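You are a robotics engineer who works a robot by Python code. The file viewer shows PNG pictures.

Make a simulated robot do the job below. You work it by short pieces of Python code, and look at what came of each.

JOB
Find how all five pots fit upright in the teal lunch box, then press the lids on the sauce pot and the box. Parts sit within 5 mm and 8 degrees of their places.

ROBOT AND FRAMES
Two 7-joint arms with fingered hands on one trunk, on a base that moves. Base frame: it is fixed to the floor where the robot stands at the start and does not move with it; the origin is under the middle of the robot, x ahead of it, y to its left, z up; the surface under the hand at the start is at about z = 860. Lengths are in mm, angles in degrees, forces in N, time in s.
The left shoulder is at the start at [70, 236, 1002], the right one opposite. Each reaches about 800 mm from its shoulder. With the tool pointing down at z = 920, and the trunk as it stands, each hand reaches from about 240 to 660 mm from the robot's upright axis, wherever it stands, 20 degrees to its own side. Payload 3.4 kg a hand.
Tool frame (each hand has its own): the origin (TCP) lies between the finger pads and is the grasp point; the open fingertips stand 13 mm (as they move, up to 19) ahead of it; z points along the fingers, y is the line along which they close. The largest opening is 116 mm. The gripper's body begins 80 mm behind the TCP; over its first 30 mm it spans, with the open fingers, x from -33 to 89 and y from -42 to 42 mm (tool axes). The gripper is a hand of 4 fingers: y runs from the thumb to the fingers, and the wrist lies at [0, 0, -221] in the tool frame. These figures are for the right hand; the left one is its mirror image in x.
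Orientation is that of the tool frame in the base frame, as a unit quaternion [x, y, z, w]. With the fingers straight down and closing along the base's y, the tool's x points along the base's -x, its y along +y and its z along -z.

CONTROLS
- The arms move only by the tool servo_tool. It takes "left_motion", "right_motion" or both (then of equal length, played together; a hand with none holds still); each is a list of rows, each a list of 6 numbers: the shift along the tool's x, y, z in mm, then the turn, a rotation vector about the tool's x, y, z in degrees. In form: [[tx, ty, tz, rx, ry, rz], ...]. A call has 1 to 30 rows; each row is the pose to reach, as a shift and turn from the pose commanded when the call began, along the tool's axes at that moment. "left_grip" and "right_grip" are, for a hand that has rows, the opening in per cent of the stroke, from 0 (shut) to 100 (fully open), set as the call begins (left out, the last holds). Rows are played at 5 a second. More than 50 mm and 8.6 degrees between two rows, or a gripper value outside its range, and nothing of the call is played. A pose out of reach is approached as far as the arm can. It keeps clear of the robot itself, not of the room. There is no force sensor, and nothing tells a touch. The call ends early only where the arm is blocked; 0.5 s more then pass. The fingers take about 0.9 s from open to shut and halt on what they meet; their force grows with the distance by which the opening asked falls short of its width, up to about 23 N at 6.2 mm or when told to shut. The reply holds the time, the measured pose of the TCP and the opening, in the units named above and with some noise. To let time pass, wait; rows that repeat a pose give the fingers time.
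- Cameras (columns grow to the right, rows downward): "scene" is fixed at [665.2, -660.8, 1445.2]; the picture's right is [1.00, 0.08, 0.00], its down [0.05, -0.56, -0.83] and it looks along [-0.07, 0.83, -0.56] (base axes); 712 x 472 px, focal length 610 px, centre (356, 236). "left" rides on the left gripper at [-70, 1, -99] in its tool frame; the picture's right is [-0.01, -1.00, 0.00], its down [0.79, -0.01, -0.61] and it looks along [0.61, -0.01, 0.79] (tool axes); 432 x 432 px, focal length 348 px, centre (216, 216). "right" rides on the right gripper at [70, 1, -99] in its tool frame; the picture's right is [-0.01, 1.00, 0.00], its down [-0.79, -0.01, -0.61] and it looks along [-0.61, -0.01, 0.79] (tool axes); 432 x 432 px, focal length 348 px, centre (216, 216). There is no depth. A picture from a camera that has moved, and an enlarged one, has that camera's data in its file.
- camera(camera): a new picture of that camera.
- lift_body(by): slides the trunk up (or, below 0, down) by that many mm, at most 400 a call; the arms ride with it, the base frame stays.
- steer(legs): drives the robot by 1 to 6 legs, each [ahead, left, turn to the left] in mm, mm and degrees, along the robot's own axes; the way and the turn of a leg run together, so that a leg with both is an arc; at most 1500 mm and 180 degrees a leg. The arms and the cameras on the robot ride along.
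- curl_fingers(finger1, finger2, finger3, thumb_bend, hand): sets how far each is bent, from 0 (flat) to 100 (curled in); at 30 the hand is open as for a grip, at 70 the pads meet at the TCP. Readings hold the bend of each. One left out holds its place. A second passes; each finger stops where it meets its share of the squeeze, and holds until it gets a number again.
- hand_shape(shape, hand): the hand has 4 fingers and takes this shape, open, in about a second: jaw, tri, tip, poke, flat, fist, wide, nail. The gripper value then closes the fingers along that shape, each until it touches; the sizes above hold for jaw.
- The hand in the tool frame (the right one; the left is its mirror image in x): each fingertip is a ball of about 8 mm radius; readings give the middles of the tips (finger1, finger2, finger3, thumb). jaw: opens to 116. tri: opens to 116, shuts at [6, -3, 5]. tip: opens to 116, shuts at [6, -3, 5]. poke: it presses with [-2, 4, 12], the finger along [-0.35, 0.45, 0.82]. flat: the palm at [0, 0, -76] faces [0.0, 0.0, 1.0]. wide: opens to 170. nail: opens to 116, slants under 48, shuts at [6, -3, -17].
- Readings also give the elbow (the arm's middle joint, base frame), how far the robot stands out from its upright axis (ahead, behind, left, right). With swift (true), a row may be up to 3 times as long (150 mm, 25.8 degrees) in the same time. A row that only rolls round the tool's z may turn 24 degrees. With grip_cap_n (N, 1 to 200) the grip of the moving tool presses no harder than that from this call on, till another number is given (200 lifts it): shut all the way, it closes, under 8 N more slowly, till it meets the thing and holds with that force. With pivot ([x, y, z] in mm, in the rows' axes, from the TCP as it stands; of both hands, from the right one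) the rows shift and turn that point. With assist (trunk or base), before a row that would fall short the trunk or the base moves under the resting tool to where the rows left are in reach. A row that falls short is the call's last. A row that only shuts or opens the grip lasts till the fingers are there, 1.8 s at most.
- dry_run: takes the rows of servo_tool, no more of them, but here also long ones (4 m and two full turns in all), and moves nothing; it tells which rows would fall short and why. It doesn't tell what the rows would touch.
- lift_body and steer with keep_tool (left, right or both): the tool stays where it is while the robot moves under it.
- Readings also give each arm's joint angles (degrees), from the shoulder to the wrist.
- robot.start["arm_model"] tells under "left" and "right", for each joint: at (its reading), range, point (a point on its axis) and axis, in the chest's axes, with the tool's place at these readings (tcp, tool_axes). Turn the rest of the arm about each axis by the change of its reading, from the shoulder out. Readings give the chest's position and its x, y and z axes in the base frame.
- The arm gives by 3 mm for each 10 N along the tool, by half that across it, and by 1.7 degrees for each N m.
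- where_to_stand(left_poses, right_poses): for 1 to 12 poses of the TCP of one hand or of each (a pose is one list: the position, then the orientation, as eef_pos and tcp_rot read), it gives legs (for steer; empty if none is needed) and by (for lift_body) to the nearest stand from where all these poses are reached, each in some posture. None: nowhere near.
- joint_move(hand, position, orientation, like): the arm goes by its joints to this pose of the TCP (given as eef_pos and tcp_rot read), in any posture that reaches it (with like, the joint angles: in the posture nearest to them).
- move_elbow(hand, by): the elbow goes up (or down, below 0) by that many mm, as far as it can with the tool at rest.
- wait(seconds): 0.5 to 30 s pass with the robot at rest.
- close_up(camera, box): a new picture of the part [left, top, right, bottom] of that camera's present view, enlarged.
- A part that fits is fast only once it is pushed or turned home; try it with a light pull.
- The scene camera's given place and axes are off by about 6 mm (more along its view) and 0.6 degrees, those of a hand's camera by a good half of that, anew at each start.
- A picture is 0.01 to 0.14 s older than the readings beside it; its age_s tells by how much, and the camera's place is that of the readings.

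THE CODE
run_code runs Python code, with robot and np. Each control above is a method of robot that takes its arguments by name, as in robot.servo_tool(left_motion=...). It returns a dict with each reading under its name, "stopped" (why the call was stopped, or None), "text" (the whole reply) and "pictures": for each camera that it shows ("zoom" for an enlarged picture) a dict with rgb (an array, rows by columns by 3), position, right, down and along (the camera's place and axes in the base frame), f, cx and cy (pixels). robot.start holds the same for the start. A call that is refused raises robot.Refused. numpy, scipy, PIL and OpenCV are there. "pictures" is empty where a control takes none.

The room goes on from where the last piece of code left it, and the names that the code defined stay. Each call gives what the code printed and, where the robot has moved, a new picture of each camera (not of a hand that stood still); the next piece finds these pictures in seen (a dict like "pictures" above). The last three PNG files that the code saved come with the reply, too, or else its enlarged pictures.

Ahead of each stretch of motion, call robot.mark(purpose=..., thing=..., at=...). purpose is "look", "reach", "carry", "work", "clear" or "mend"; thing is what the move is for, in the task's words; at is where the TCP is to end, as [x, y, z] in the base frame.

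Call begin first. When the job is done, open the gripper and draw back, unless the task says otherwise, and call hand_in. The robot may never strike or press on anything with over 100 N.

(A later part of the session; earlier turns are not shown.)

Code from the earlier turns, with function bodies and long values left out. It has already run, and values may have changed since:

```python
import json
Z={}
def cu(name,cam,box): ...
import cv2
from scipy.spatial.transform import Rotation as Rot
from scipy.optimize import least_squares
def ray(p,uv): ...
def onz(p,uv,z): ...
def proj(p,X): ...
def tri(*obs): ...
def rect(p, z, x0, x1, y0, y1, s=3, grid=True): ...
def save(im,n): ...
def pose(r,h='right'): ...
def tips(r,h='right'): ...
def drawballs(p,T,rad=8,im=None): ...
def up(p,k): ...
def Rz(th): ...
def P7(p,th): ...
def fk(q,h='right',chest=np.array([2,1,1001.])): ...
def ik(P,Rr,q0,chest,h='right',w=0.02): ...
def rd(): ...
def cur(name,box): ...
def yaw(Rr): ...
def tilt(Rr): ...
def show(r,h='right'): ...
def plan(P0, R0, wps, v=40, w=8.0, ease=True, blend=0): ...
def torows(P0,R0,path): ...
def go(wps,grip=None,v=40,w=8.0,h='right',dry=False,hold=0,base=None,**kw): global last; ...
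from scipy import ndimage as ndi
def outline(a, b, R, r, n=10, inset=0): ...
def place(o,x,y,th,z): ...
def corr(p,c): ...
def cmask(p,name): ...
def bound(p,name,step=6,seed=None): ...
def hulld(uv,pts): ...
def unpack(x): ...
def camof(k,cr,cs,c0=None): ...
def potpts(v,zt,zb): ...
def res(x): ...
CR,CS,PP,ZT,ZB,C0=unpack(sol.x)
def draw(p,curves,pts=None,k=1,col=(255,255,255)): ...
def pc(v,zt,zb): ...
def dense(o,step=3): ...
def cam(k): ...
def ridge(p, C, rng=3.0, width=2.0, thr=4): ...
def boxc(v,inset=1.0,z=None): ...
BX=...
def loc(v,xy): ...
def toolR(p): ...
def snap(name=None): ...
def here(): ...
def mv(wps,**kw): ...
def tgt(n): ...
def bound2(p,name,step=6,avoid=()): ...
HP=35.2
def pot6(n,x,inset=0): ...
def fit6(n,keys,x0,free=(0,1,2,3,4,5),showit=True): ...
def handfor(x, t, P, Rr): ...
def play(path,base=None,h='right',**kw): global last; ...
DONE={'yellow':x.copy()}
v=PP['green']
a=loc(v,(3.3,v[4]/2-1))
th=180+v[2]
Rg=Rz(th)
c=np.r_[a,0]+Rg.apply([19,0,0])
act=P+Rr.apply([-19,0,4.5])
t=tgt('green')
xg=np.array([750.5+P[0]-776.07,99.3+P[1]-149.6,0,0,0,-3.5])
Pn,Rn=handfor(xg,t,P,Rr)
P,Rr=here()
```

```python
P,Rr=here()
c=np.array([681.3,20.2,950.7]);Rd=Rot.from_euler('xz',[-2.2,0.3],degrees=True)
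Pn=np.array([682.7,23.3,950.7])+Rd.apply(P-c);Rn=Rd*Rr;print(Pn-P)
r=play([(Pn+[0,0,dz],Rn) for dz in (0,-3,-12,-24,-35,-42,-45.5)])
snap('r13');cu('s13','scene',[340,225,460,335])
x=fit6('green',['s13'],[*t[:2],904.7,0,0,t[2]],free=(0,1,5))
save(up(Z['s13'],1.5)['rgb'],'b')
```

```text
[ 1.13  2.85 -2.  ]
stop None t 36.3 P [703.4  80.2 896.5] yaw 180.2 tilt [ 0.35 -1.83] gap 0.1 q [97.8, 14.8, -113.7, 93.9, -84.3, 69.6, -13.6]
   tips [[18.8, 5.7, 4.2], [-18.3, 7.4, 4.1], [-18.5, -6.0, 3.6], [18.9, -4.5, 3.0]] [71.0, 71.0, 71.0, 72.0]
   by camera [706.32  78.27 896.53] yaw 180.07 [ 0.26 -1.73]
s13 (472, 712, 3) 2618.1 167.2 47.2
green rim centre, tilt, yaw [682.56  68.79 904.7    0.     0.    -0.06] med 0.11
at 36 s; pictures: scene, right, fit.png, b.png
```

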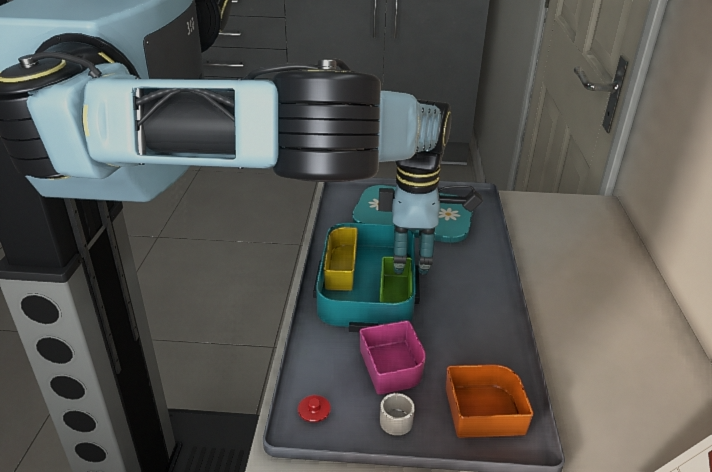

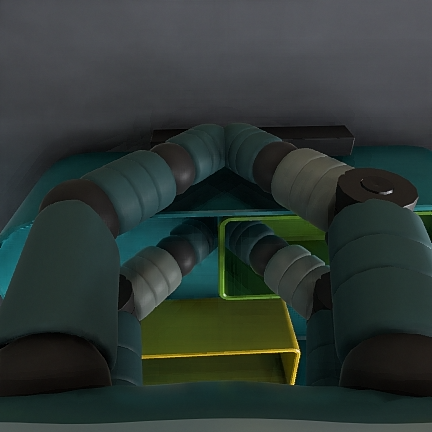

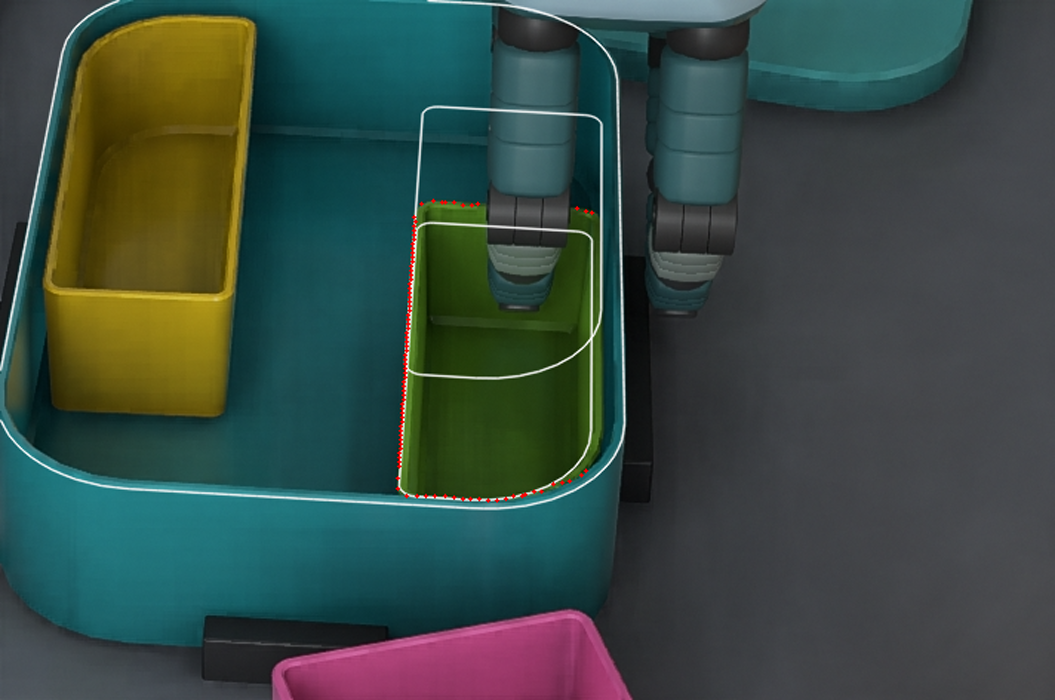

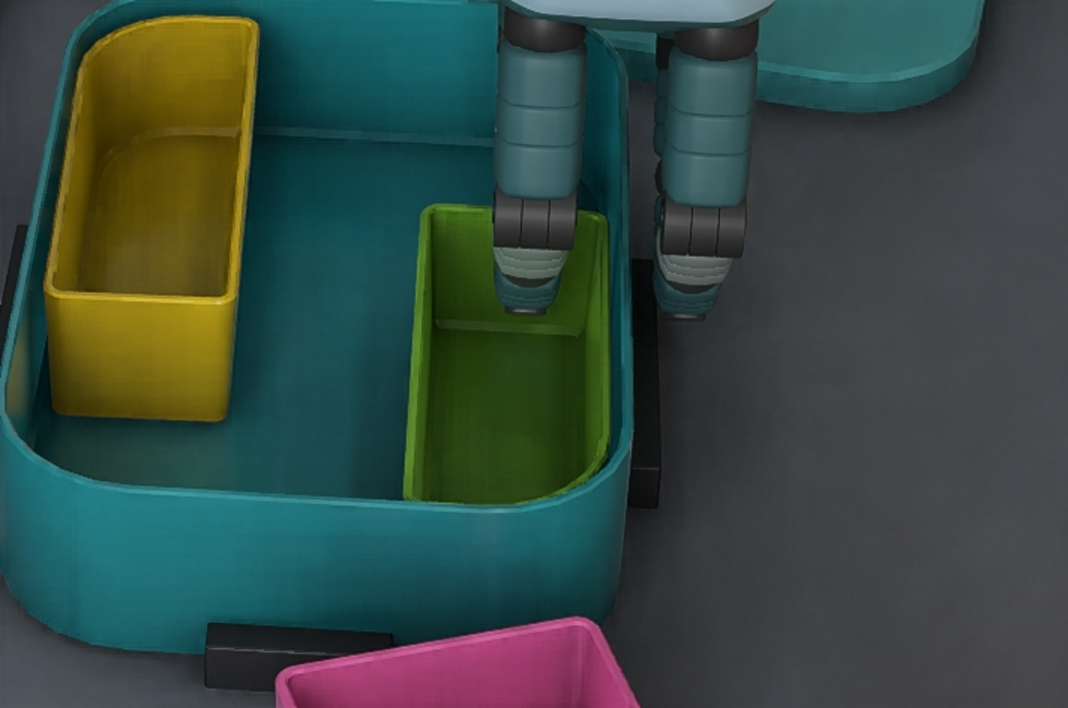

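```python
def rimc(n,x,inset=1.0):
    v=PP[n];o=dense(outline(v[3],v[4],v[5],4,inset=inset),2.0)
    Rr=Rot.from_rotvec([x[3],x[4],0],degrees=True)*Rot.from_euler('z',x[5],degrees=True)
    return Rr.apply(np.c_[o,np.zeros(len(o))])+x[:3]
def keepmask(p,n,b,grow=1):
    if len(b)==0: return b
    m=ndi.binary_dilation(cmask(p,n),iterations=grow);return b[m[b[:,1].astype(int),b[:,0].astype(int)]]
def fitrim(n,cams,x0,free=(0,1,5),rngs=(4,2.5,1.5),name='fit',extra=()):
    x=np.array(x0,float);free=list(free)
    for rng in rngs:
        ob=[(p,keepmask(p,n,ridge(p,rimc(n,x),rng))) for p in cams];xs=x.copy()
        def f(y):
            z=xs.copy();z[free]=y
            return np.concatenate([hulld(proj(p,rimc(n,z)),b)*np.linalg.norm(z[:3]-p['position'])/p['f'] for p,b in ob if len(b)]+[(y-np.array(x0)[free])*0.1])
        s=least_squares(f,x[free],loss='cauchy',f_scale=0.5);x[free]=s.x
    print(n,x,[len(b) for p,b in ob],'med',np.median(np.abs(s.fun)).round(2))
    if name:
        ims=[draw(p,[rimc(n,x,0),boxc(BX,0)]+list(extra),b) for p,b in ob]
        save(np.hstack([cv2.resize(i,(int(i.shape[1]*700/i.shape[0]),700),interpolation=cv2.INTER_CUBIC) for i in ims]),name)
    return x
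def refcam(k,rngs=(4,2.5,1.5),verbose=True):
    # shift a hand picture's camera so that the box rim (and placed pots) fit
    p0=cam(k);d=np.zeros(3)
    curves=[('teal',boxc(BX))]+[(n,rimc(n,DONE[n])) for n in DONE if n in PP]
    def sh(d): q=dict(p0);q['position']=p0['position']+d;return q
    for rng in rngs:
        ob=[(C,keepmask(p0,n,ridge(sh(d),C,rng))) for n,C in curves]
        def f(d):
            q=sh(d);return np.concatenate([hulld(proj(q,C),b)*np.linalg.norm(C.mean(0)-q['position'])/q['f'] for C,b in ob if len(b)]+[d*0.6])
        d=least_squares(f,d,loss='cauchy',f_scale=0.5).x
    if verbose: print(k,'camera shift',d,[len(b) for C,b in ob])
    return sh(d)
xy=fitrim('yellow',[cam('s13')],DONE['yellow'],name=None)
x=fitrim('green',[cam('s13')],[t[0],t[1]+2,904.7,0,0,t[2]],name=None)
x=fitrim('green',[cam('s13'),refcam('r13')],x,free=(0,1,2,3,5),extra=[rimc('yellow',xy,0)])
```

```text
yellow [597.12  96.38 904.73   0.     0.   181.42] [149] med 0.21
green [682.64  28.12 904.7    0.     0.     0.61] [101] med 0.15
r13 camera shift [-0.86  1.2   1.18] [15, 56]
green [682.52  26.82 905.85   1.04   0.     0.83] [101, 44] med 0.24
at 36 s; pictures: fit.png
```

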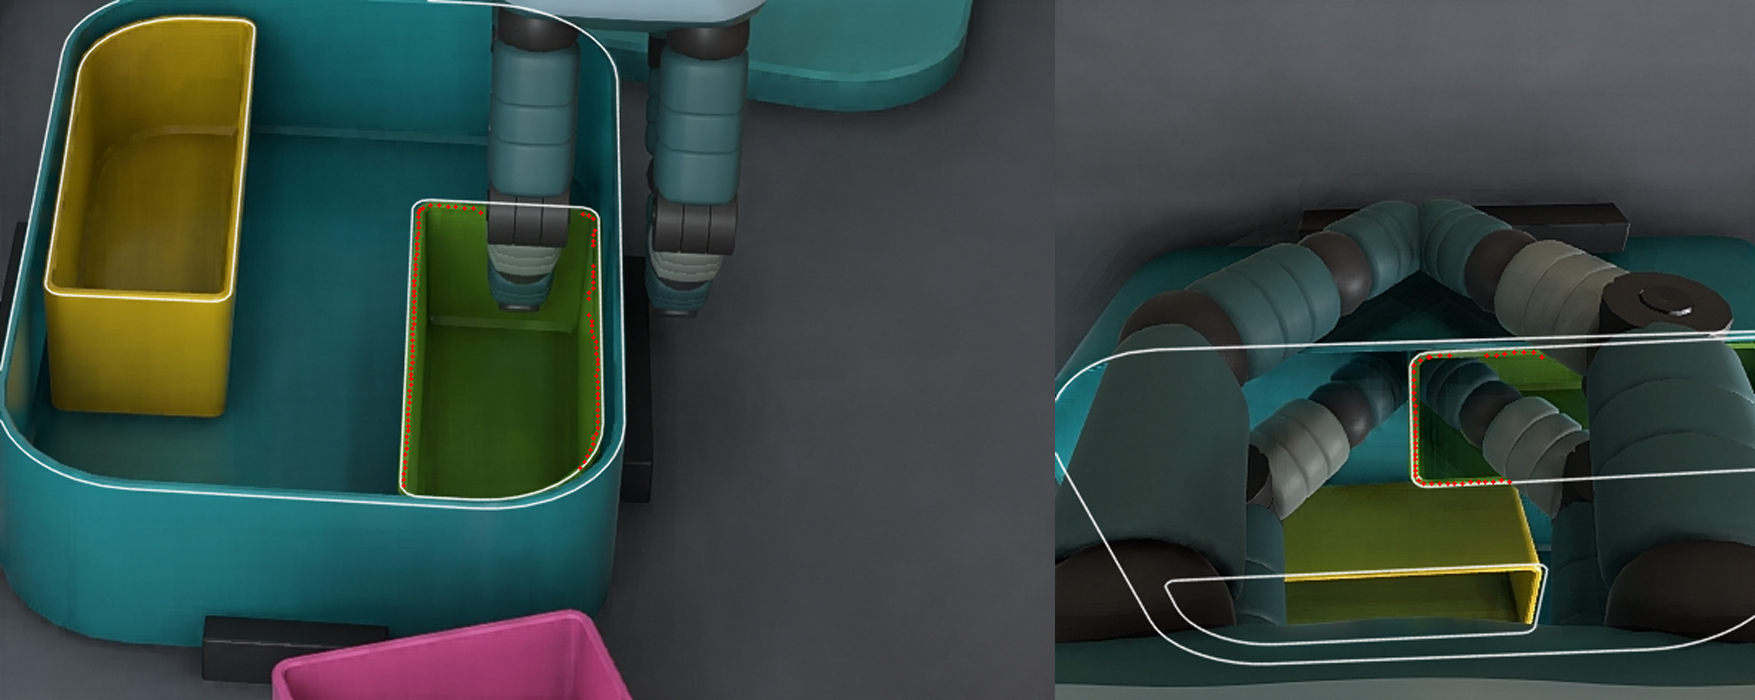

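```python
P,Rr=here()
r=play([(P+[0.1,-2,-1],Rr),(P+[0.2,-3.2,-2.2],Rr)])
snap('r14');cu('s14','scene',[340,225,460,335])
x=fitrim('green',[cam('s14')],[t[0],t[1]+1,904,0,0,t[2]],name=None)
x=fitrim('green',[cam('s14'),refcam('r14')],x,free=(0,1,2,5),extra=[rimc('yellow',xy,0)])
```

```text
stop None t 37.2 P [703.3  75.2 894.6] yaw 180.1 tilt [ 0.35 -1.83] gap 0.1 q [97.8, 15.5, -114.0, 94.6, -84.7, 69.2, -13.6]
   tips [[18.8, 5.7, 4.2], [-18.3, 7.4, 4.1], [-18.5, -6.0, 3.6], [18.9, -4.5, 3.0]] [71.0, 71.0, 71.0, 72.0]
   by camera [705.86  75.02 894.07] yaw 180.06 [ 0.22 -1.7 ]
s14 (472, 712, 3) 2618.1 167.2 47.2
green [682.06  23.3  904.     0.     0.     0.52] [104] med 0.3
r14 camera shift [0.06 1.96 2.06] [13, 53]
green [681.87  24.49 903.92   0.     0.     0.77] [106, 37] med 0.45
at 37 s; pictures: scene, right, fit.png
```

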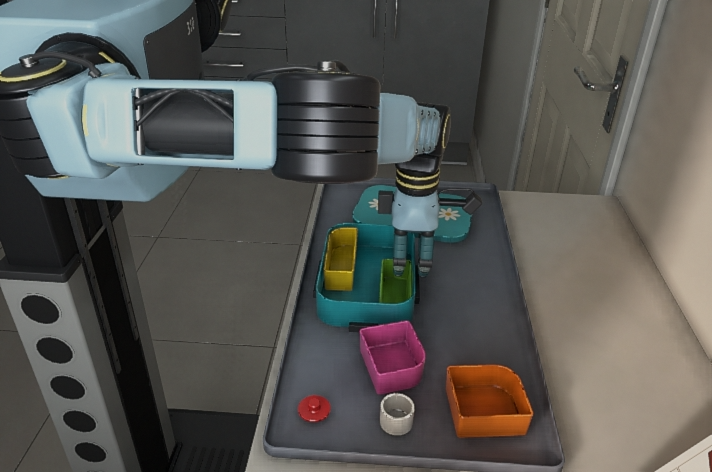

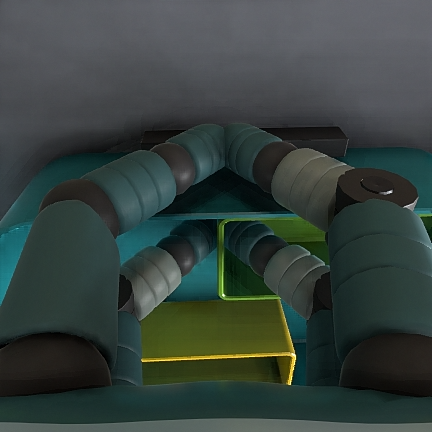

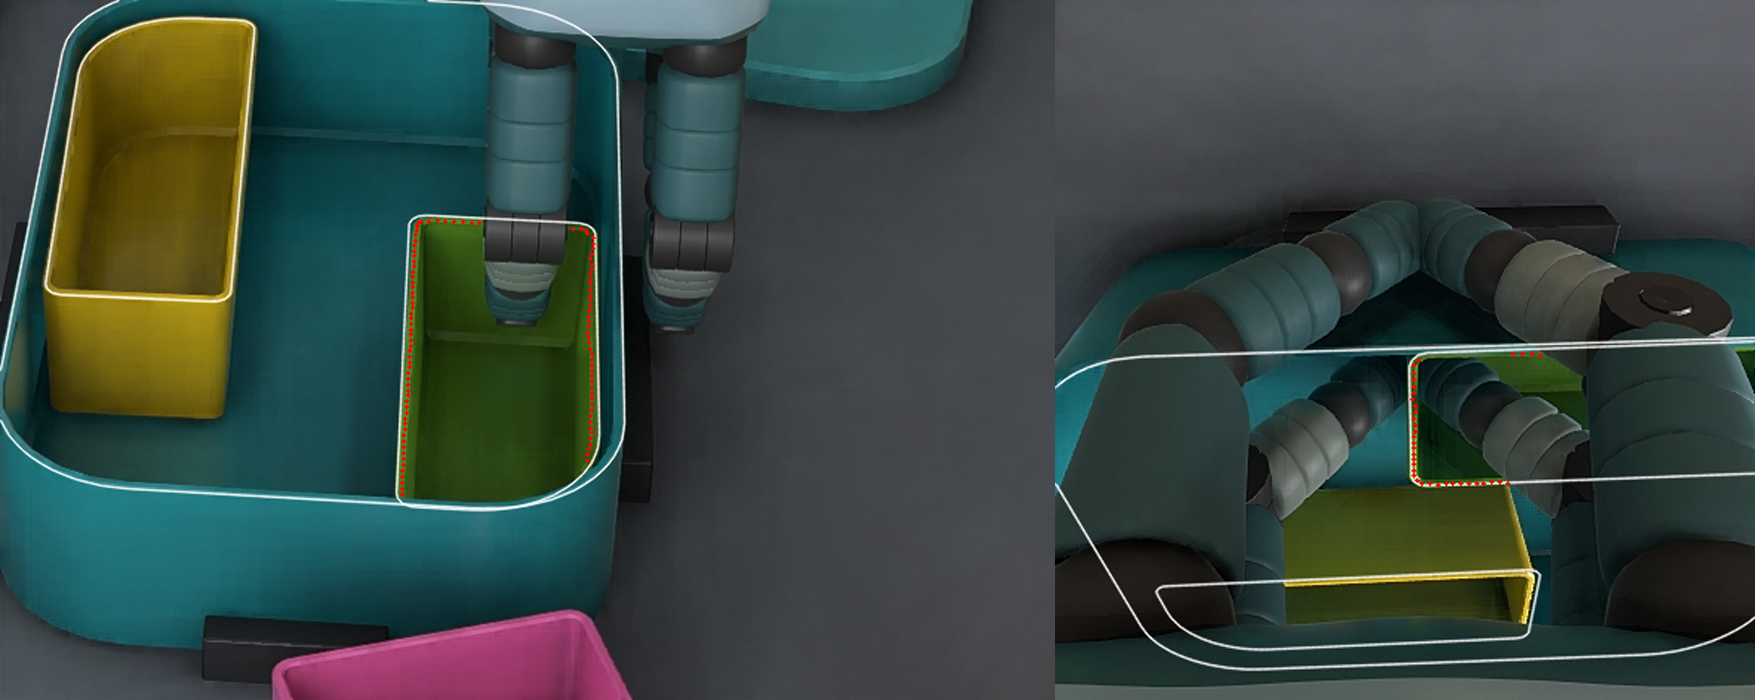

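```python
ZR=904.0
DONE['green']=np.array([682.0,23.6,ZR,0,0,0.6]);DONE['yellow']=np.array([596.8,97.4,ZR,0,0,181.3])
def fingers(P,Rr,yt):
    yt=np.ones(4)*yt;out=[]
    for (sx,sy),y in zip([(1,1),(-1,1),(-1,-1),(1,-1)],yt):
        sl=np.radians(np.interp(y,[6,34,66],[39,22.5,3]));s=np.arange(0,50,2.)
        out.append((P+Rr.apply(np.c_[np.full(len(s),19*sx),sy*(y+s*np.sin(sl)),4.5-s*np.cos(sl)]),np.interp(s,[0,18,40,49],[8.2,9,9.7,11.5])))
    return out
def walls(o,x,y,th,ztop): return place(dense(o,1.0),x,y,th,ztop)
def potwall(n,x,y,th,z): v=PP[n];return walls(outline(v[3],v[4],v[5],4,inset=1),x,y,th,z)
def ring(x,y,r,z): a=np.linspace(0,2*np.pi,100);return np.c_[x+r*np.cos(a),y+r*np.sin(a),np.full(100,z)]
def clear(P,Rr,yt,W):
    for n,w in W.items():
        o=[]
        for C,rad in fingers(np.array(P,float),Rr,yt):
            d=C[:,None,:]-w[None];d[...,2]=np.maximum(d[...,2],0);o.append((np.linalg.norm(d,axis=2).min(1)-rad-1).min())
        if min(o)<25: print('   ',n,np.round(o,1))
WB={'box':boxc(BX),**{n:potwall(n,*DONE[n][:2],DONE[n][5],ZR) for n in DONE}}
v=PP['pink'];a=loc(v,(-v[3]/2+1,20));th=270+v[2];c=np.r_[a,894]+Rz(th).apply([19,0,0]);print('pink pick',c,th)
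clear(c,Rz(th),15,{**WB,'pink':potwall('pink',*v[:3],ZT),'sauce':ring(689.2,-192,16.8,891.5)})
t=tgt('pink');e=loc(t,(-v[3]/2+1,20));c2=np.r_[e,896.5]+Rz(180.5).apply([19,0,0]);print('pink place',c2)
clear(c2,Rz(180.5),14,{**WB,'pink':potwall('pink',*t,ZR)})
s_=tgt('sauce');c3=np.r_[s_[0],s_[1]+16.8,892.5]+Rz(180.5).apply([-19,0,0]);print('sauce place',c3)
for y in (7,11,13): clear(c3,Rz(180.5),y,{**WB,'pink':potwall('pink',*t,ZR),'sauce':ring(*s_[:2],16.8,894.5)})
v=PP['orange'];t2=tgt('orange');e=loc(t2,(-v[3]/2+1,21));c4=np.r_[e,908]+Rz(180.5).apply([-19,0,0]);print('orange place',c4)
for y in (7,13): clear(c4,Rz(180.5),y,{**WB,'pink':potwall('pink',*t,ZR),'sauce':ring(*s_[:2],16.8,894.5),'orange':potwall('orange',*t2,ZR+6)})
```

```text
pink pick [639.22 -78.57 894.  ] 289.7060159842237
    box [ 6.7 41.  58.4 22.5]
    green [13.3 47.6 70.6 48.8]
    pink [ 7.7  5.8  5.8 15.2]
pink place [656.24  36.43 896.5 ]
    box [22.5 24.4 54.4 22.5]
    yellow [51.2 18.   9.2 47.1]
    green [ 4.3 13.9 13.8  3.7]
    pink [ 7.8  4.8  4.8 14.6]
sauce place [620.55  75.31 892.5 ]
    box [56.9 18.9 18.9 39.3]
    yellow [11.6  2.1  5.7 12.1]
    green [11.  49.  50.7 13.9]
    pink [ 4.8  4.8 37.  37. ]
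    sauce [-2.2 11.6 18.7 -2.2]
    box [56.9 19.  18.9 37.4]
    yellow [11.6  0.1  5.7 12.2]
    green [11.  49.  51.5 15.8]
    pink [ 3.  3. 41. 41.]
    sauce [ 1.8 11.5 21.   1.8]
    box [56.9 19.  19.  36.5]
    yellow [11.6 -0.9  5.6 12.2]
    green [11.  49.  51.9 16.8]
    pink [ 2.  2. 43. 43.]
    sauce [ 3.2 11.5 22.2  3.8]
orange place [622.77  80.8  908.  ]
    box [56.  21.9 21.9 41.5]
    yellow [14.9  4.6  4.3 15.1]
    green [ 9.5 47.5 49.6 14.6]
    pink [19.  19.  42.4 42.5]
    sauce [-0.1 14.5 21.4  6.3]
    orange [-2.2 11.9  9.2 -2.2]
    box [56.1 21.9 21.9 39.7]
    yellow [14.8  4.7  4.3 15.2]
    green [ 9.5 47.5 51.4 18.5]
    pink [15.7 15.7 48.4 48.5]
    sauce [ 2.3 12.7 25.3 11.4]
    orange [ 3.8 14.9  9.3  3.8]
at 37 s; pictures: none, as the robot has not moved
```

```python
P,Rr=here()
robot.mark(purpose='clear',thing='green pot',at=[float(P[0]),float(P[1]),940])
r=play([(P,Rr),(P,Rr),(P+[0,0,6],Rr),(P+[0,0,24],Rr),(P+[0,-2,46],Rz(181))],right_grip=12)
snap('r15')
robot.mark(purpose='reach',thing='pink pot',at=[float(c[0]),float(c[1]),894])
r=mv([((680,10,965),225),((c[0]+3,c[1]+6,950),th-6),((c[0],c[1],935),th)],v=30,w=8.3)
snap('r16');cu('s16','scene',[300,215,430,335])
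x=fitrim('pink',[refcam('r16')],[*PP['pink'][:2],ZT,0,0,PP['pink'][2]],name='a')
xg=fitrim('green',[cam('s16')],DONE['green'],name='b')
```

```text
stop None t 39.4 P [704.   72.4 941.4] yaw 181.0 tilt [ 0.23 -0.23] gap 13.9 q [103.1, 18.7, -111.0, 97.8, -79.9, 72.2, -15.9]
   tips [[19.3, 15.0, 4.9], [-19.5, 14.9, 4.9], [-18.8, -16.3, 4.9], [19.3, -15.1, 4.7]] [65.0, 65.0, 65.0, 65.0]
   by camera [706.78  70.98 940.72] yaw 181.11 [ 0.23 -0.08]
stop None t 43.1 P [634.8 -78.5 934.5] yaw 290.0 tilt [-0.09  0.07] gap 13.9 q [106.0, 54.4, -116.0, 127.7, -90.5, 74.3, -128.9]
   tips [[19.3, 15.0, 4.9], [-19.5, 14.9, 4.9], [-18.8, -16.3, 4.9], [19.3, -15.1, 4.7]] [65.0, 65.0, 65.0, 65.0]
   by camera [636.67 -78.05 934.05] yaw 290.06 [-0.15 -0.01]
s16 (472, 712, 3) 2399.9 320.6 82.6
r16 camera shift [-0.03 -0.35  0.05] [24, 0, 12]
pink [ 682.74 -102.85  901.53    0.      0.     19.55] [75] med 0.14
green [681.46  23.7  904.     0.     0.     0.09] [60] med 0.12
at 43 s; pictures: scene, right, a.png, b.png
```

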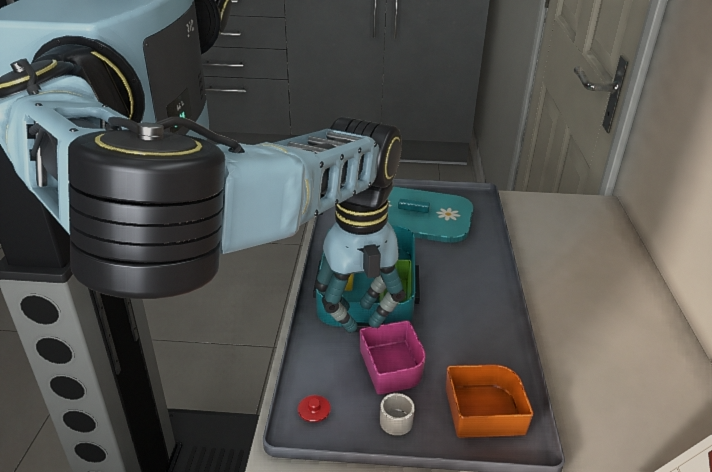

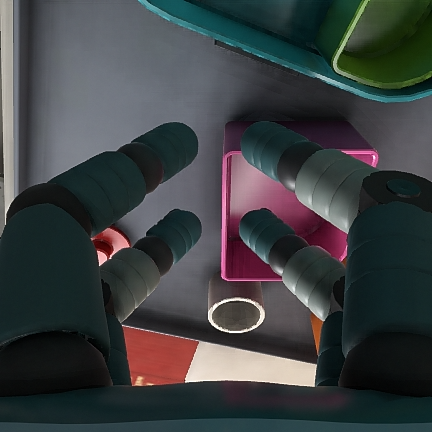

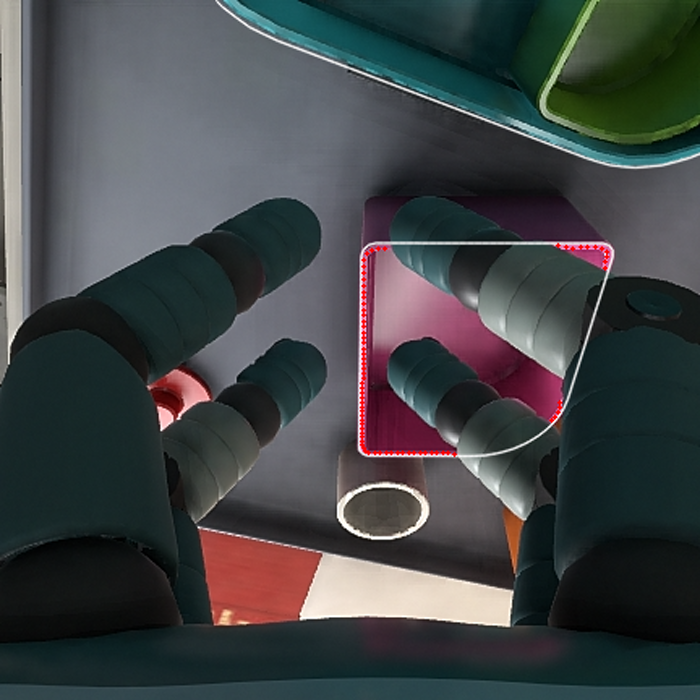

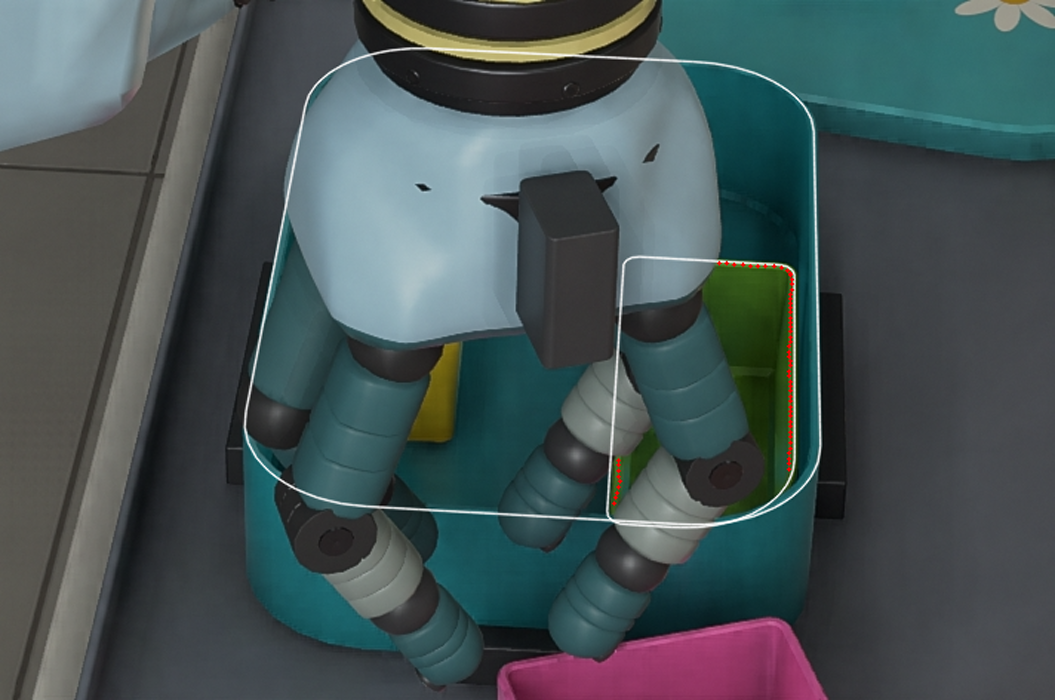

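```python
DONE['green']=np.array([681.7,23.6,ZR,0,0,0.3])
PP['pink'][:3]=[682.8,-102.8,19.6];v=PP['pink']
a=loc(v,(-v[3]/2+1,20));th=270+v[2];c=np.r_[a,893]+Rz(th).apply([19,0,0]);print(c)
r=mv([((c[0],c[1],918),th),(c,th)],v=16)
P,Rr=here();act=P+Rr.apply([-19,0,4.5]);print('active',act,a)
assert np.linalg.norm(act[:2]-a)<3.5
r=robot.servo_tool(right_motion=[[0,0,0,0,0,0]],right_grip=0);last=r;show(r)
snap('r17');x17=fitrim('pink',[cam('r17')],[*v[:2],ZT,0,0,v[2]],free=(0,1,2,5),name='a');H17=here()
t=tgt('pink')
robot.mark(purpose='carry',thing='pink pot',at=[656,36,896])
P,Rr=here()
r=play([(P+[0,0,dz],Rr) for dz in (4,12,24,36)])
snap('r18');x18=fitrim('pink',[cam('r18')],x17+np.r_[here()[0]-H17[0],0,0,0],free=(0,1,2,3,4,5),name='b')
cu('s18','scene',[320,280,450,400])
```

```text
[638.81 -77.06 893.  ]
stop None t 44.4 P [638.2 -78.8 894.6] yaw 289.4 tilt [-0.09  0.07] gap 13.9 q [100.6, 52.2, -118.5, 125.0, -96.2, 69.9, -127.2]
   tips [[19.3, 15.0, 4.9], [-19.5, 14.9, 4.9], [-18.8, -16.3, 4.9], [19.3, -15.1, 4.7]] [65.0, 65.0, 65.0, 65.0]
   by camera [637.35 -75.38 892.4 ] yaw 289.38 [-0.12 -0.04]
active [643.65 -93.31 887.9 ] [645.18 -94.96]
stop None t 45.7 P [638.4 -79.  894.4] yaw 289.5 tilt [-0.09  0.07] gap 0.0 q [100.6, 52.2, -118.5, 125.0, -96.3, 69.9, -127.2]
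   tips [[19.2, 5.0, 3.5], [-18.5, 5.5, 4.6], [-18.9, -5.6, 4.3], [19.1, -5.4, 2.8]] [72.0, 71.0, 71.0, 73.0]
pink [ 681.37 -102.09  900.9     0.      0.     20.14] [61] med 0.07
stop None t 47.1 P [639.  -76.2 929.5] yaw 289.4 tilt [-0.09  0.07] gap 0.1 q [104.3, 53.8, -115.2, 126.3, -91.2, 74.1, -128.7]
   tips [[19.2, 5.0, 3.5], [-18.5, 5.5, 4.6], [-18.9, -5.6, 4.3], [19.1, -5.4, 2.8]] [72.0, 71.0, 71.0, 74.0]
   by camera [641.49 -76.17 929.01] yaw 289.39 [-0.16  0.02]
pink [ 685.14 -102.1   937.43    0.87    2.42   19.79] [64] med 0.06
s18 (472, 712, 3) 2399.9 241.9 -173.1
at 47 s; pictures: scene, right, a.png, b.png
```

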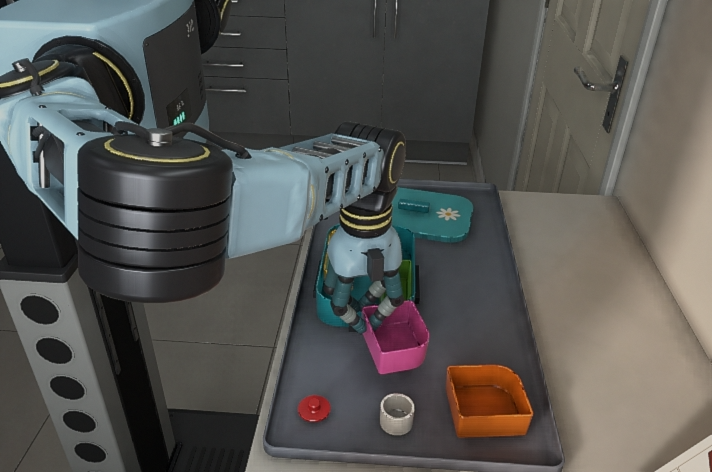

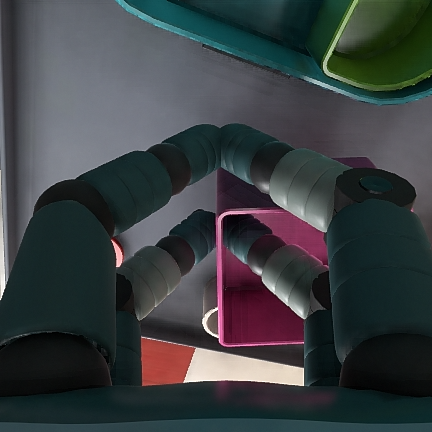

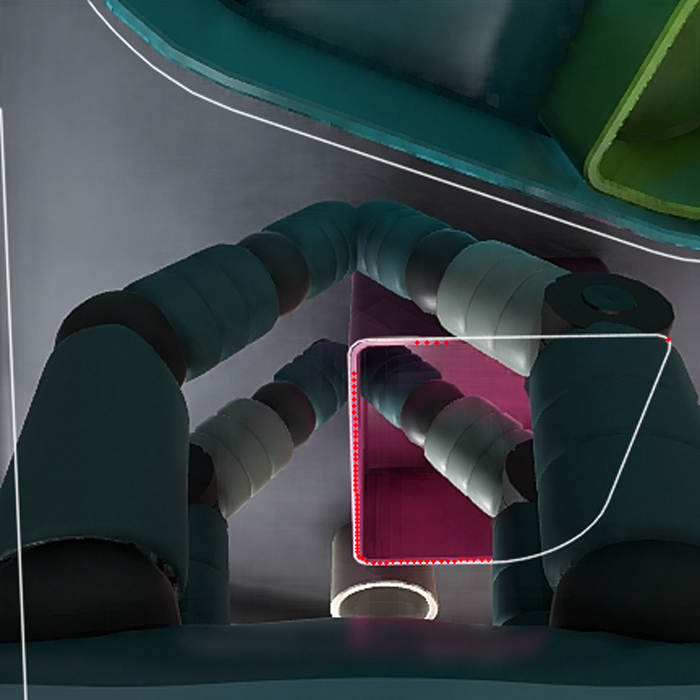

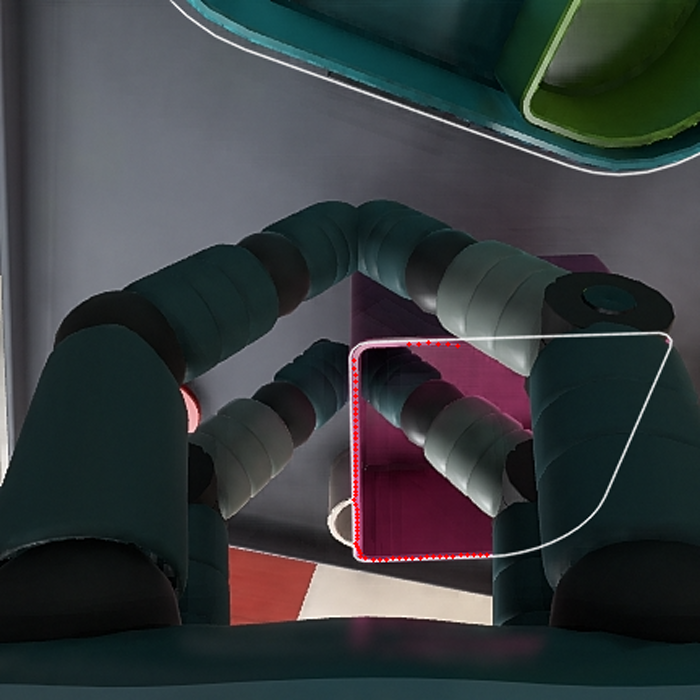

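```python
import re
def R6(x): return Rot.from_rotvec([x[3],x[4],0],degrees=True)*Rot.from_euler('z',x[5],degrees=True)
def handto(x,T,P,Rr):
    Rd=R6(T)*R6(x).inv();return np.array(T[:3])+Rd.apply(P-x[:3]),Rd*Rr
def cmd():
    tx=robot.dry_run(right_motion=[[0,0,0,0,0,0]])['text'];T=np.array(json.loads(tx[tx.index('[['):tx.index(']]')+2]))
    P,Rr=here();return T.mean(0)-Rr.apply(np.mean(last['right_fingertips'],0))
def best():
    P,Rr=here();C=cmd();print('   cam',P,'read',np.array(last['right_eef_pos']),'cmd',C);return (P+np.array(last['right_eef_pos'])+2*C)/4,Rr
x=x18.copy();x[3:5]*=0.8
P,Rr=here();T=np.array([616.7,3.1,952,0,0,-89.5]);Pn,Rn=handto(x,T,P,Rr);print(Pn,yaw(Rn),tilt(Rn))
B=best()
r=go([((B[0][0],B[0][1]+2,950),Rr),((650,-25,962),238),(Pn+[0,-5,8],190),(Pn,Rn)],base=B,v=25,w=8.3)
B=best()
snap('r19');cu('s19','scene',[305,215,435,335])
xp=np.r_[here()[0]+T[:3]-Pn,T[3:]]
c19=refcam('r19')
x=fitrim('pink',[cam('s19')],T,free=(0,1,5),name=None)
x=fitrim('pink',[c19,cam('s19')],x,free=(0,1,2,3,4,5),extra=[rimc(n,DONE[n],0) for n in DONE])
```

```text
[655.38  35.47 941.8 ] 180.12022466603028 [-1.22 -1.45]
   cam [641.49 -76.17 929.01] read [639.  -76.2 929.5] cmd [638.95 -76.92 930.3 ]
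stop None t 51.0 P [655.1  34.3 941. ] yaw 180.1 tilt [-1.14 -1.38] gap 0.1 q [105.4, 27.6, -112.0, 112.7, -81.9, 73.0, -9.2]
   tips [[19.2, 5.0, 3.5], [-18.5, 5.5, 4.6], [-18.9, -5.6, 4.3], [19.1, -5.4, 2.8]] [72.0, 71.0, 71.0, 74.0]
   cam [655.28  33.06 940.63] read [655.1  34.3 941. ] cmd [654.85  34.97 942.06]
s19 (472, 712, 3) 2399.9 300.9 82.6
r19 camera shift [-0.79  1.91 -0.09] [67, 28, 115]
pink [615.03  -5.83 952.     0.     0.   -89.49] [122] med 0.3
pink [614.47   1.37 947.4    2.4   -0.29 -88.97] [70, 122] med 0.22
at 51 s; pictures: scene, right, fit.png
```

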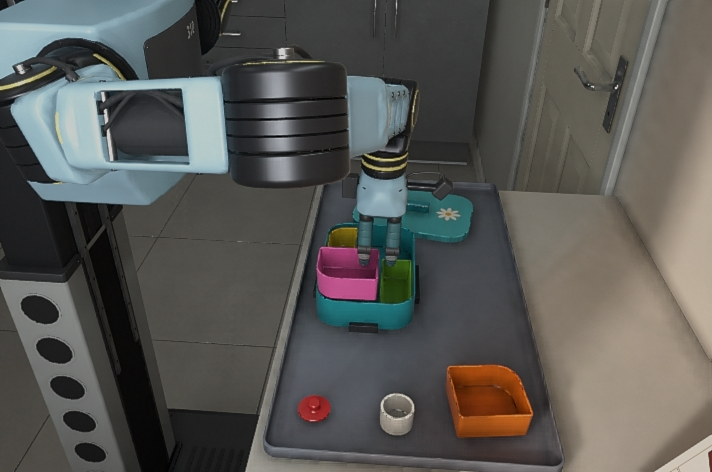

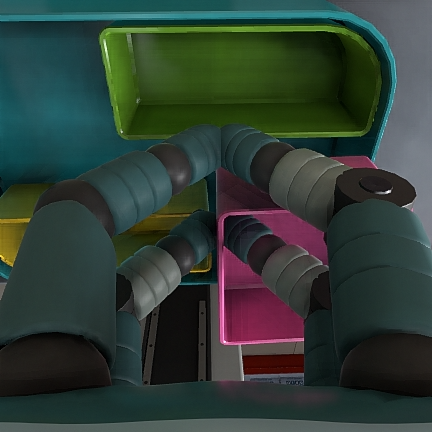

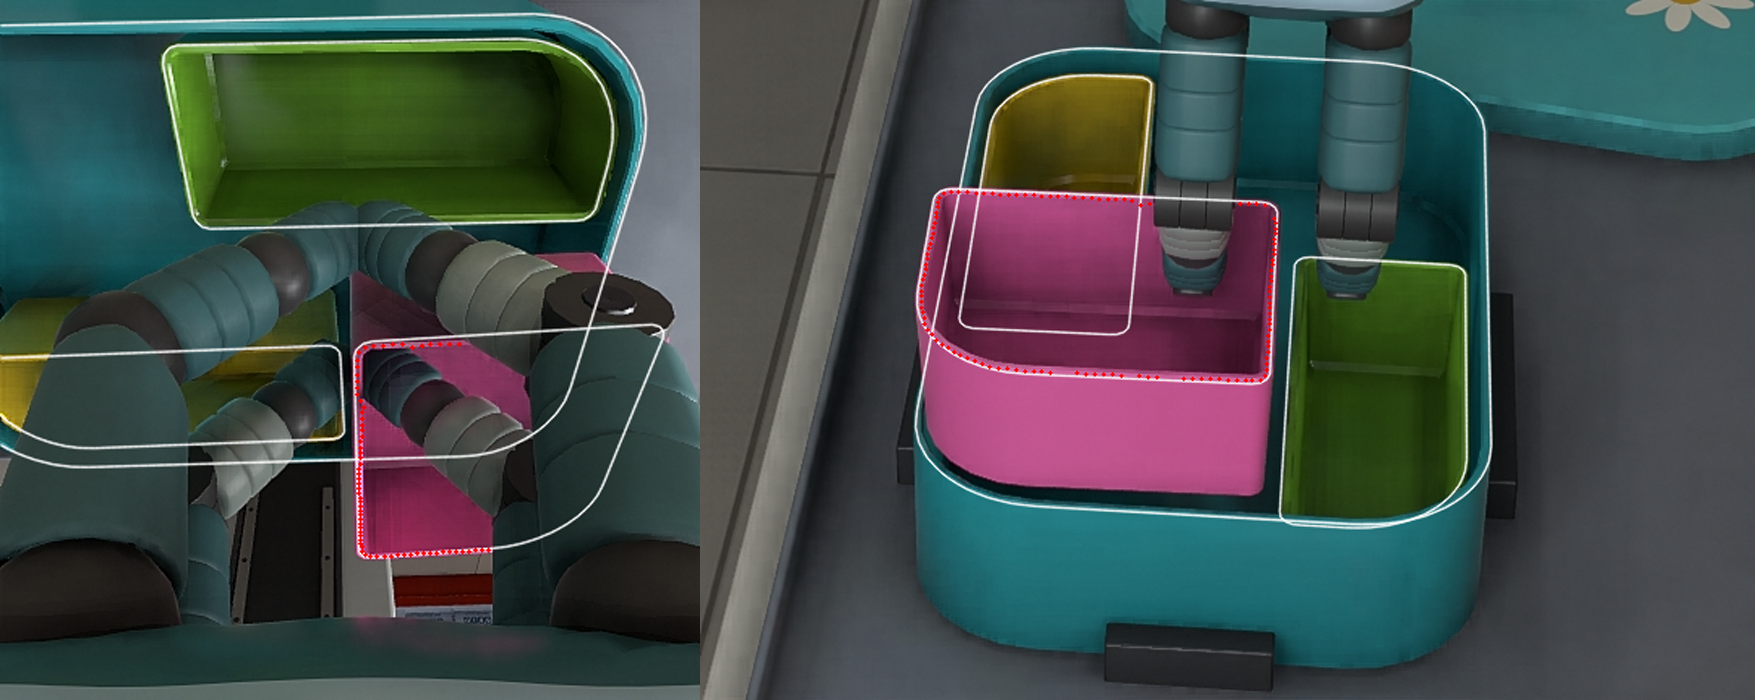

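```python
def fitall(n,rimcams,silcams,x0,free=(0,1,2,3,4,5)):
    x=np.array(x0,float);free=list(free)
    sil=[(p,bound2(p,n)) for p in silcams]
    for rng in (2.5,1.5):
        ob=[(p,keepmask(p,n,ridge(p,rimc(n,x),rng))) for p in rimcams];xs=x.copy()
        def f(y):
            z=xs.copy();z[free]=y;X=np.vstack([pot6(n,z)[0],pot6(n,z,0.4)[1]])
            return np.concatenate([hulld(proj(p,rimc(n,z)),b)*np.linalg.norm(z[:3]-p['position'])/p['f'] for p,b in ob if len(b)]+[hulld(proj(p,X),b)*np.linalg.norm(z[:3]-p['position'])/p['f'] for p,b in sil]+[(y-np.array(x0)[free])*0.1])
        s=least_squares(f,x[free],loss='cauchy',f_scale=0.5);x[free]=s.x
    print(n,x,'bottom centre',x[:3]+R6(x).apply([0,0,-HP]),'med',np.median(np.abs(s.fun)).round(2))
    ims=[draw(p,pot6(n,x)+[boxc(BX,0)],b) for p,b in sil]
    save(np.hstack([cv2.resize(i,(int(i.shape[1]*700/i.shape[0]),700),interpolation=cv2.INTER_CUBIC) for i in ims]),'fit')
    return x
x19=fitall('pink',[c19,cam('s19')],[c19,cam('s19')],x)
print(fitrim('green',[c19],DONE['green'],name=None),fitrim('yellow',[c19,cam('s19')],DONE['yellow'],name=None))
# size check of the rims
for n,k in (('pink','s_near'),('orange','s_near')):
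    print(fitrim(n,[cam(k)],[*PP[n][:2],ZT,0,0,PP[n][2]],name=None))
```

```text
pink [614.78   1.33 947.9    2.49  -0.33 -89.02] bottom centre [614.98   2.86 912.73] med 0.36
green [681.74  22.97 904.     0.     0.     0.36] [114] med 0.28
yellow [596.99  97.81 904.     0.     0.   180.64] [29, 69] med 0.19
[681.74  22.97 904.     0.     0.     0.36] [596.99  97.81 904.     0.     0.   180.64]
pink [ 682.69 -106.3   901.53    0.      0.     19.42] [139] med 0.27
[ 682.69 -106.3   901.53    0.      0.     19.42]
orange [ 793.21 -167.56  901.53    0.      0.     97.65] [141] med 0.25
[ 793.21 -167.56  901.53    0.      0.     97.65]
at 51 s; pictures: fit.png
```

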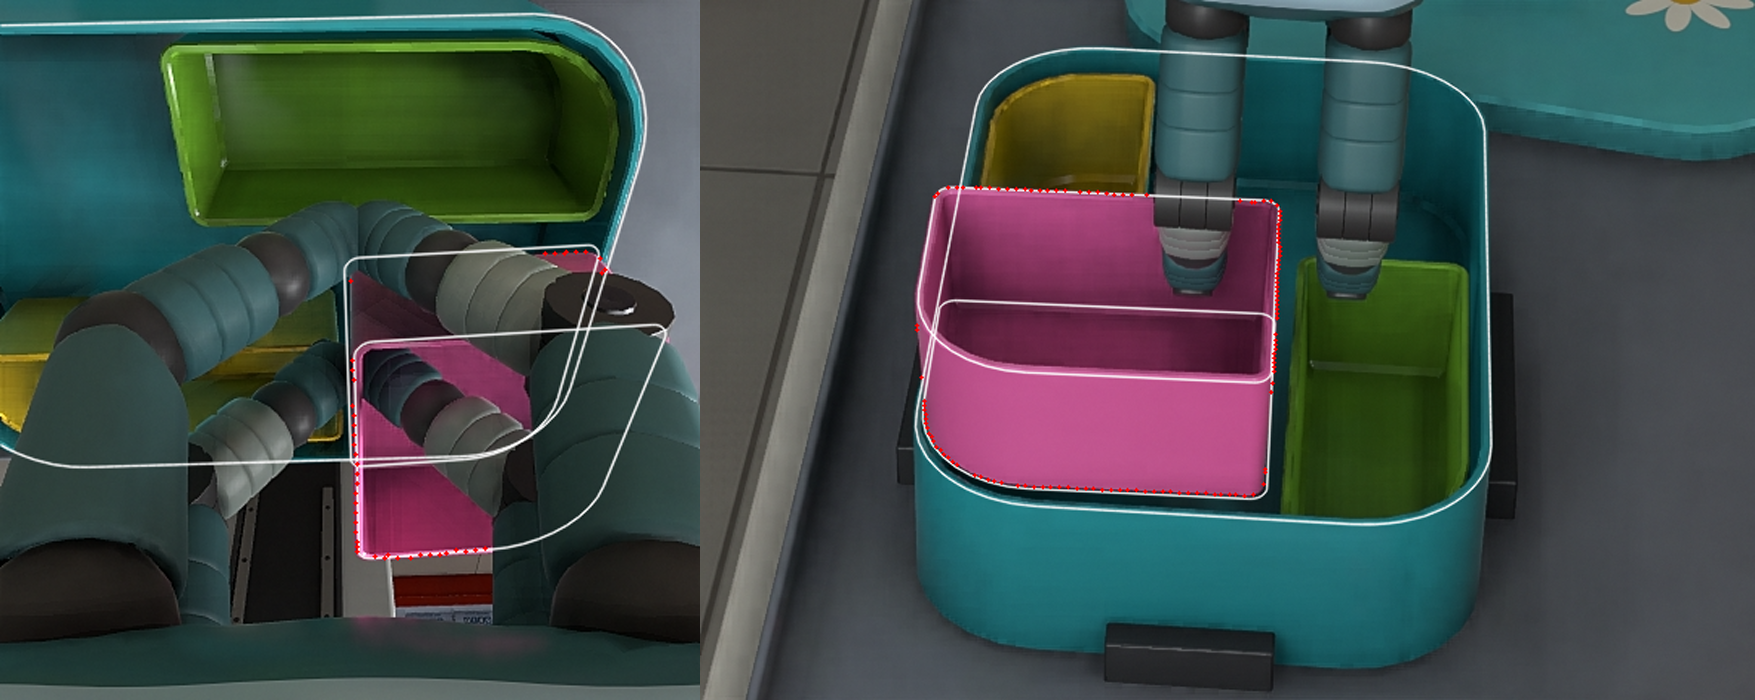

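```python
x=np.array([614.7,1.3,947.7,2.0,-0.3,-89.0]);T=np.array([616.6,3.0,947.7,0,0,-89.5])
P,Rr=here();Pn,Rn=handto(x,T,P,Rr);print(Pn-P,tilt(Rn))
r=play([(Pn+[0,0,dz],Rn) for dz in (0,-2,-7,-14,-23,-32,-39,-44)])
snap('r20');cu('s20','scene',[305,215,435,335]);c20=refcam('r20')
x=fitrim('pink',[c20,cam('s20')],[616.6,3,904,0,0,-89.5],free=(0,1,2,3,4,5),extra=[rimc(n,DONE[n],0) for n in DONE])
```

```text
[ 2.13  1.08 -1.32] [-1.48 -3.41]
stop None t 53.0 P [657.   36.  896.7] yaw 179.6 tilt [-1.5  -3.55] gap 0.1 q [100.5, 23.6, -115.4, 108.4, -86.2, 70.7, -7.9]
   tips [[19.2, 5.0, 3.5], [-18.5, 5.5, 4.6], [-18.9, -5.6, 4.3], [19.1, -5.4, 2.8]] [72.0, 71.0, 71.0, 74.0]
   by camera [660.85  34.44 895.84] yaw 179.62 [-1.47 -3.51]
s20 (472, 712, 3) 2399.9 300.9 82.6
r20 camera shift [-2.49  1.94 -0.33] [60, 47, 77]
pink [618.2    3.7  904.81  -0.84  -0.5  -89.89] [71, 88] med 0.14
at 53 s; pictures: scene, right, fit.png
```

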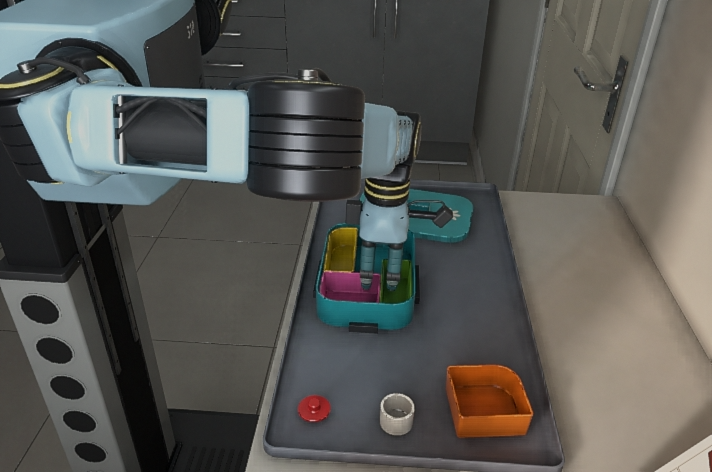

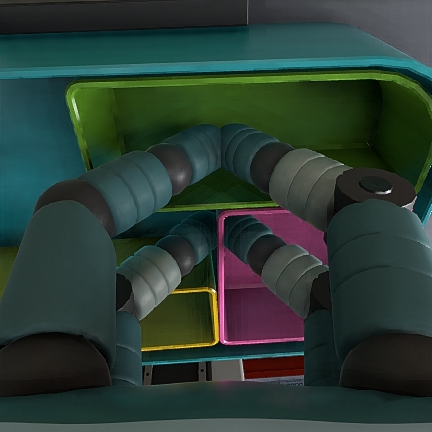

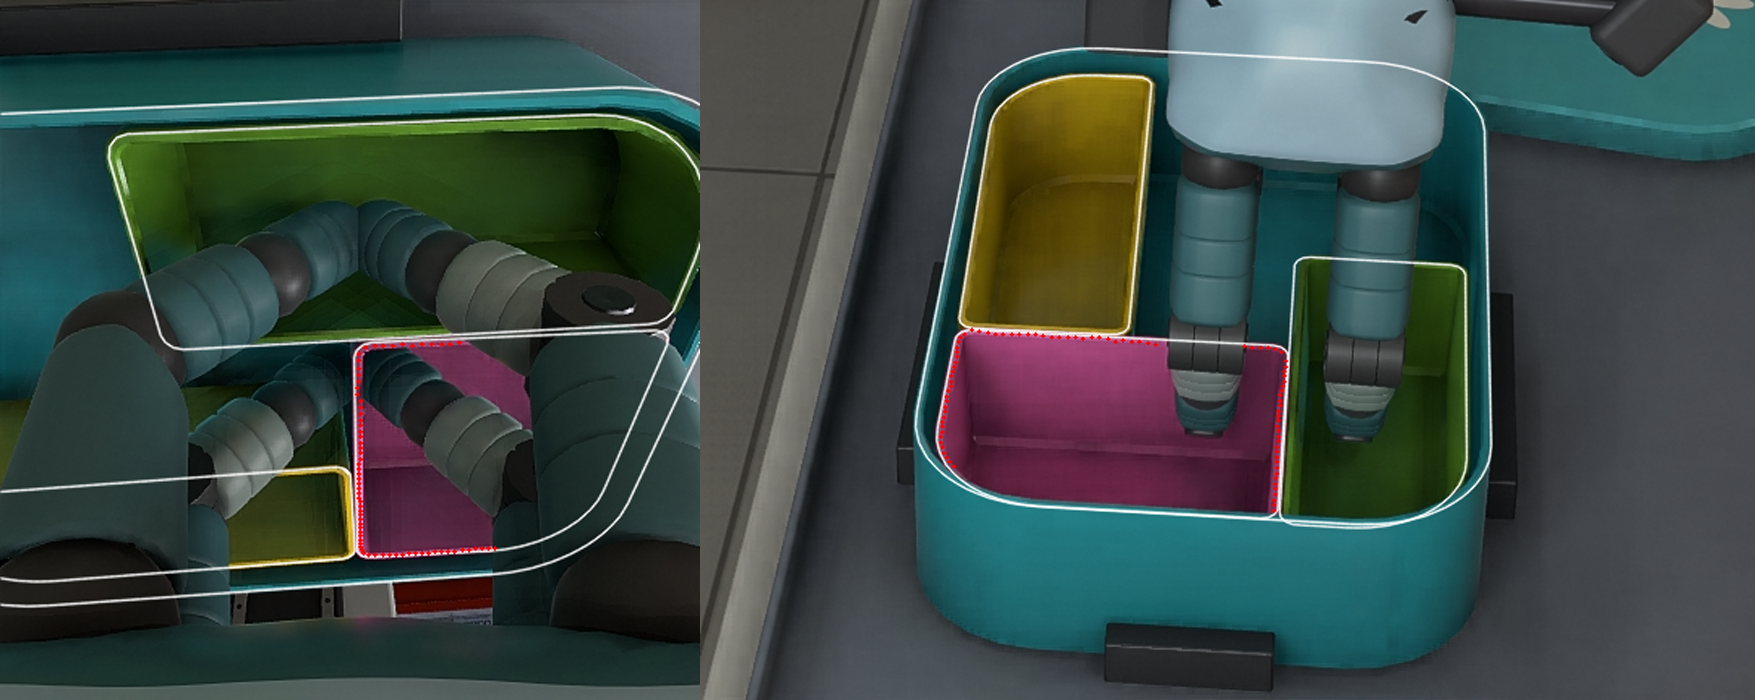

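```python
DONE['pink']=np.array([618.0,3.6,ZR,0,0,-89.8])
cu('s_sauce','scene',[365,385,430,445]);cu('s_rl','scene',[285,385,345,435])
def circ(x,y,r,z,n=72): a=np.linspace(0,2*np.pi,n,endpoint=False);return np.c_[x+r*np.cos(a),y+r*np.sin(a),np.full(n,z)]
SA=np.array([689.2,-192,16.8,891.5])
cams=[cam('r_near'),cam('s_sauce'),refcam('r16')]
for rng in (2.5,1.5):
    ob=[(p,ridge(p,circ(*SA),rng,width=3)) for p in cams]
    s=least_squares(lambda v:np.concatenate([hulld(proj(p,circ(*v)),b)*np.linalg.norm(np.r_[v[:2],v[3]]-p['position'])/p['f'] for p,b in ob if len(b)]),SA,loss='cauchy',f_scale=0.5);SA=s.x;print(SA,[len(b) for p,b in ob])
p=cam('s_sauce');a=draw(p,[circ(SA[0],SA[1],SA[2]+1.5,SA[3]),circ(SA[0],SA[1],SA[2]-1.5,SA[3]),circ(SA[0],SA[1],SA[2]+1.5,865)])
p=cam('s_rl');b=draw(p,[circ(591.75,-183.1,18,868.5),circ(591.75,-183.1,6,877.8)])
save(np.hstack([a,b]),'a');save(np.hstack([Z['s_sauce']['rgb'],Z['s_rl']['rgb']]),'b')
save(draw(cam('r_red'),[circ(591.75,-183.1,18,868.5),circ(591.75,-183.1,6,877.8)],k=1.5),'c')
```

```text
s_sauce (472, 712, 3) 4799.9 29.5 -1172.1
s_rl (472, 712, 3) 5759.9 743.0 -1406.6
r16 camera shift [-0.03 -0.35  0.05] [25, 0, 16, 0]
[ 689.61 -192.67   17.67  891.69] [72, 72, 72]
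[ 689.62 -192.68   17.65  891.69] [72, 72, 72]
at 53 s; pictures: a.png, b.png, c.png
```

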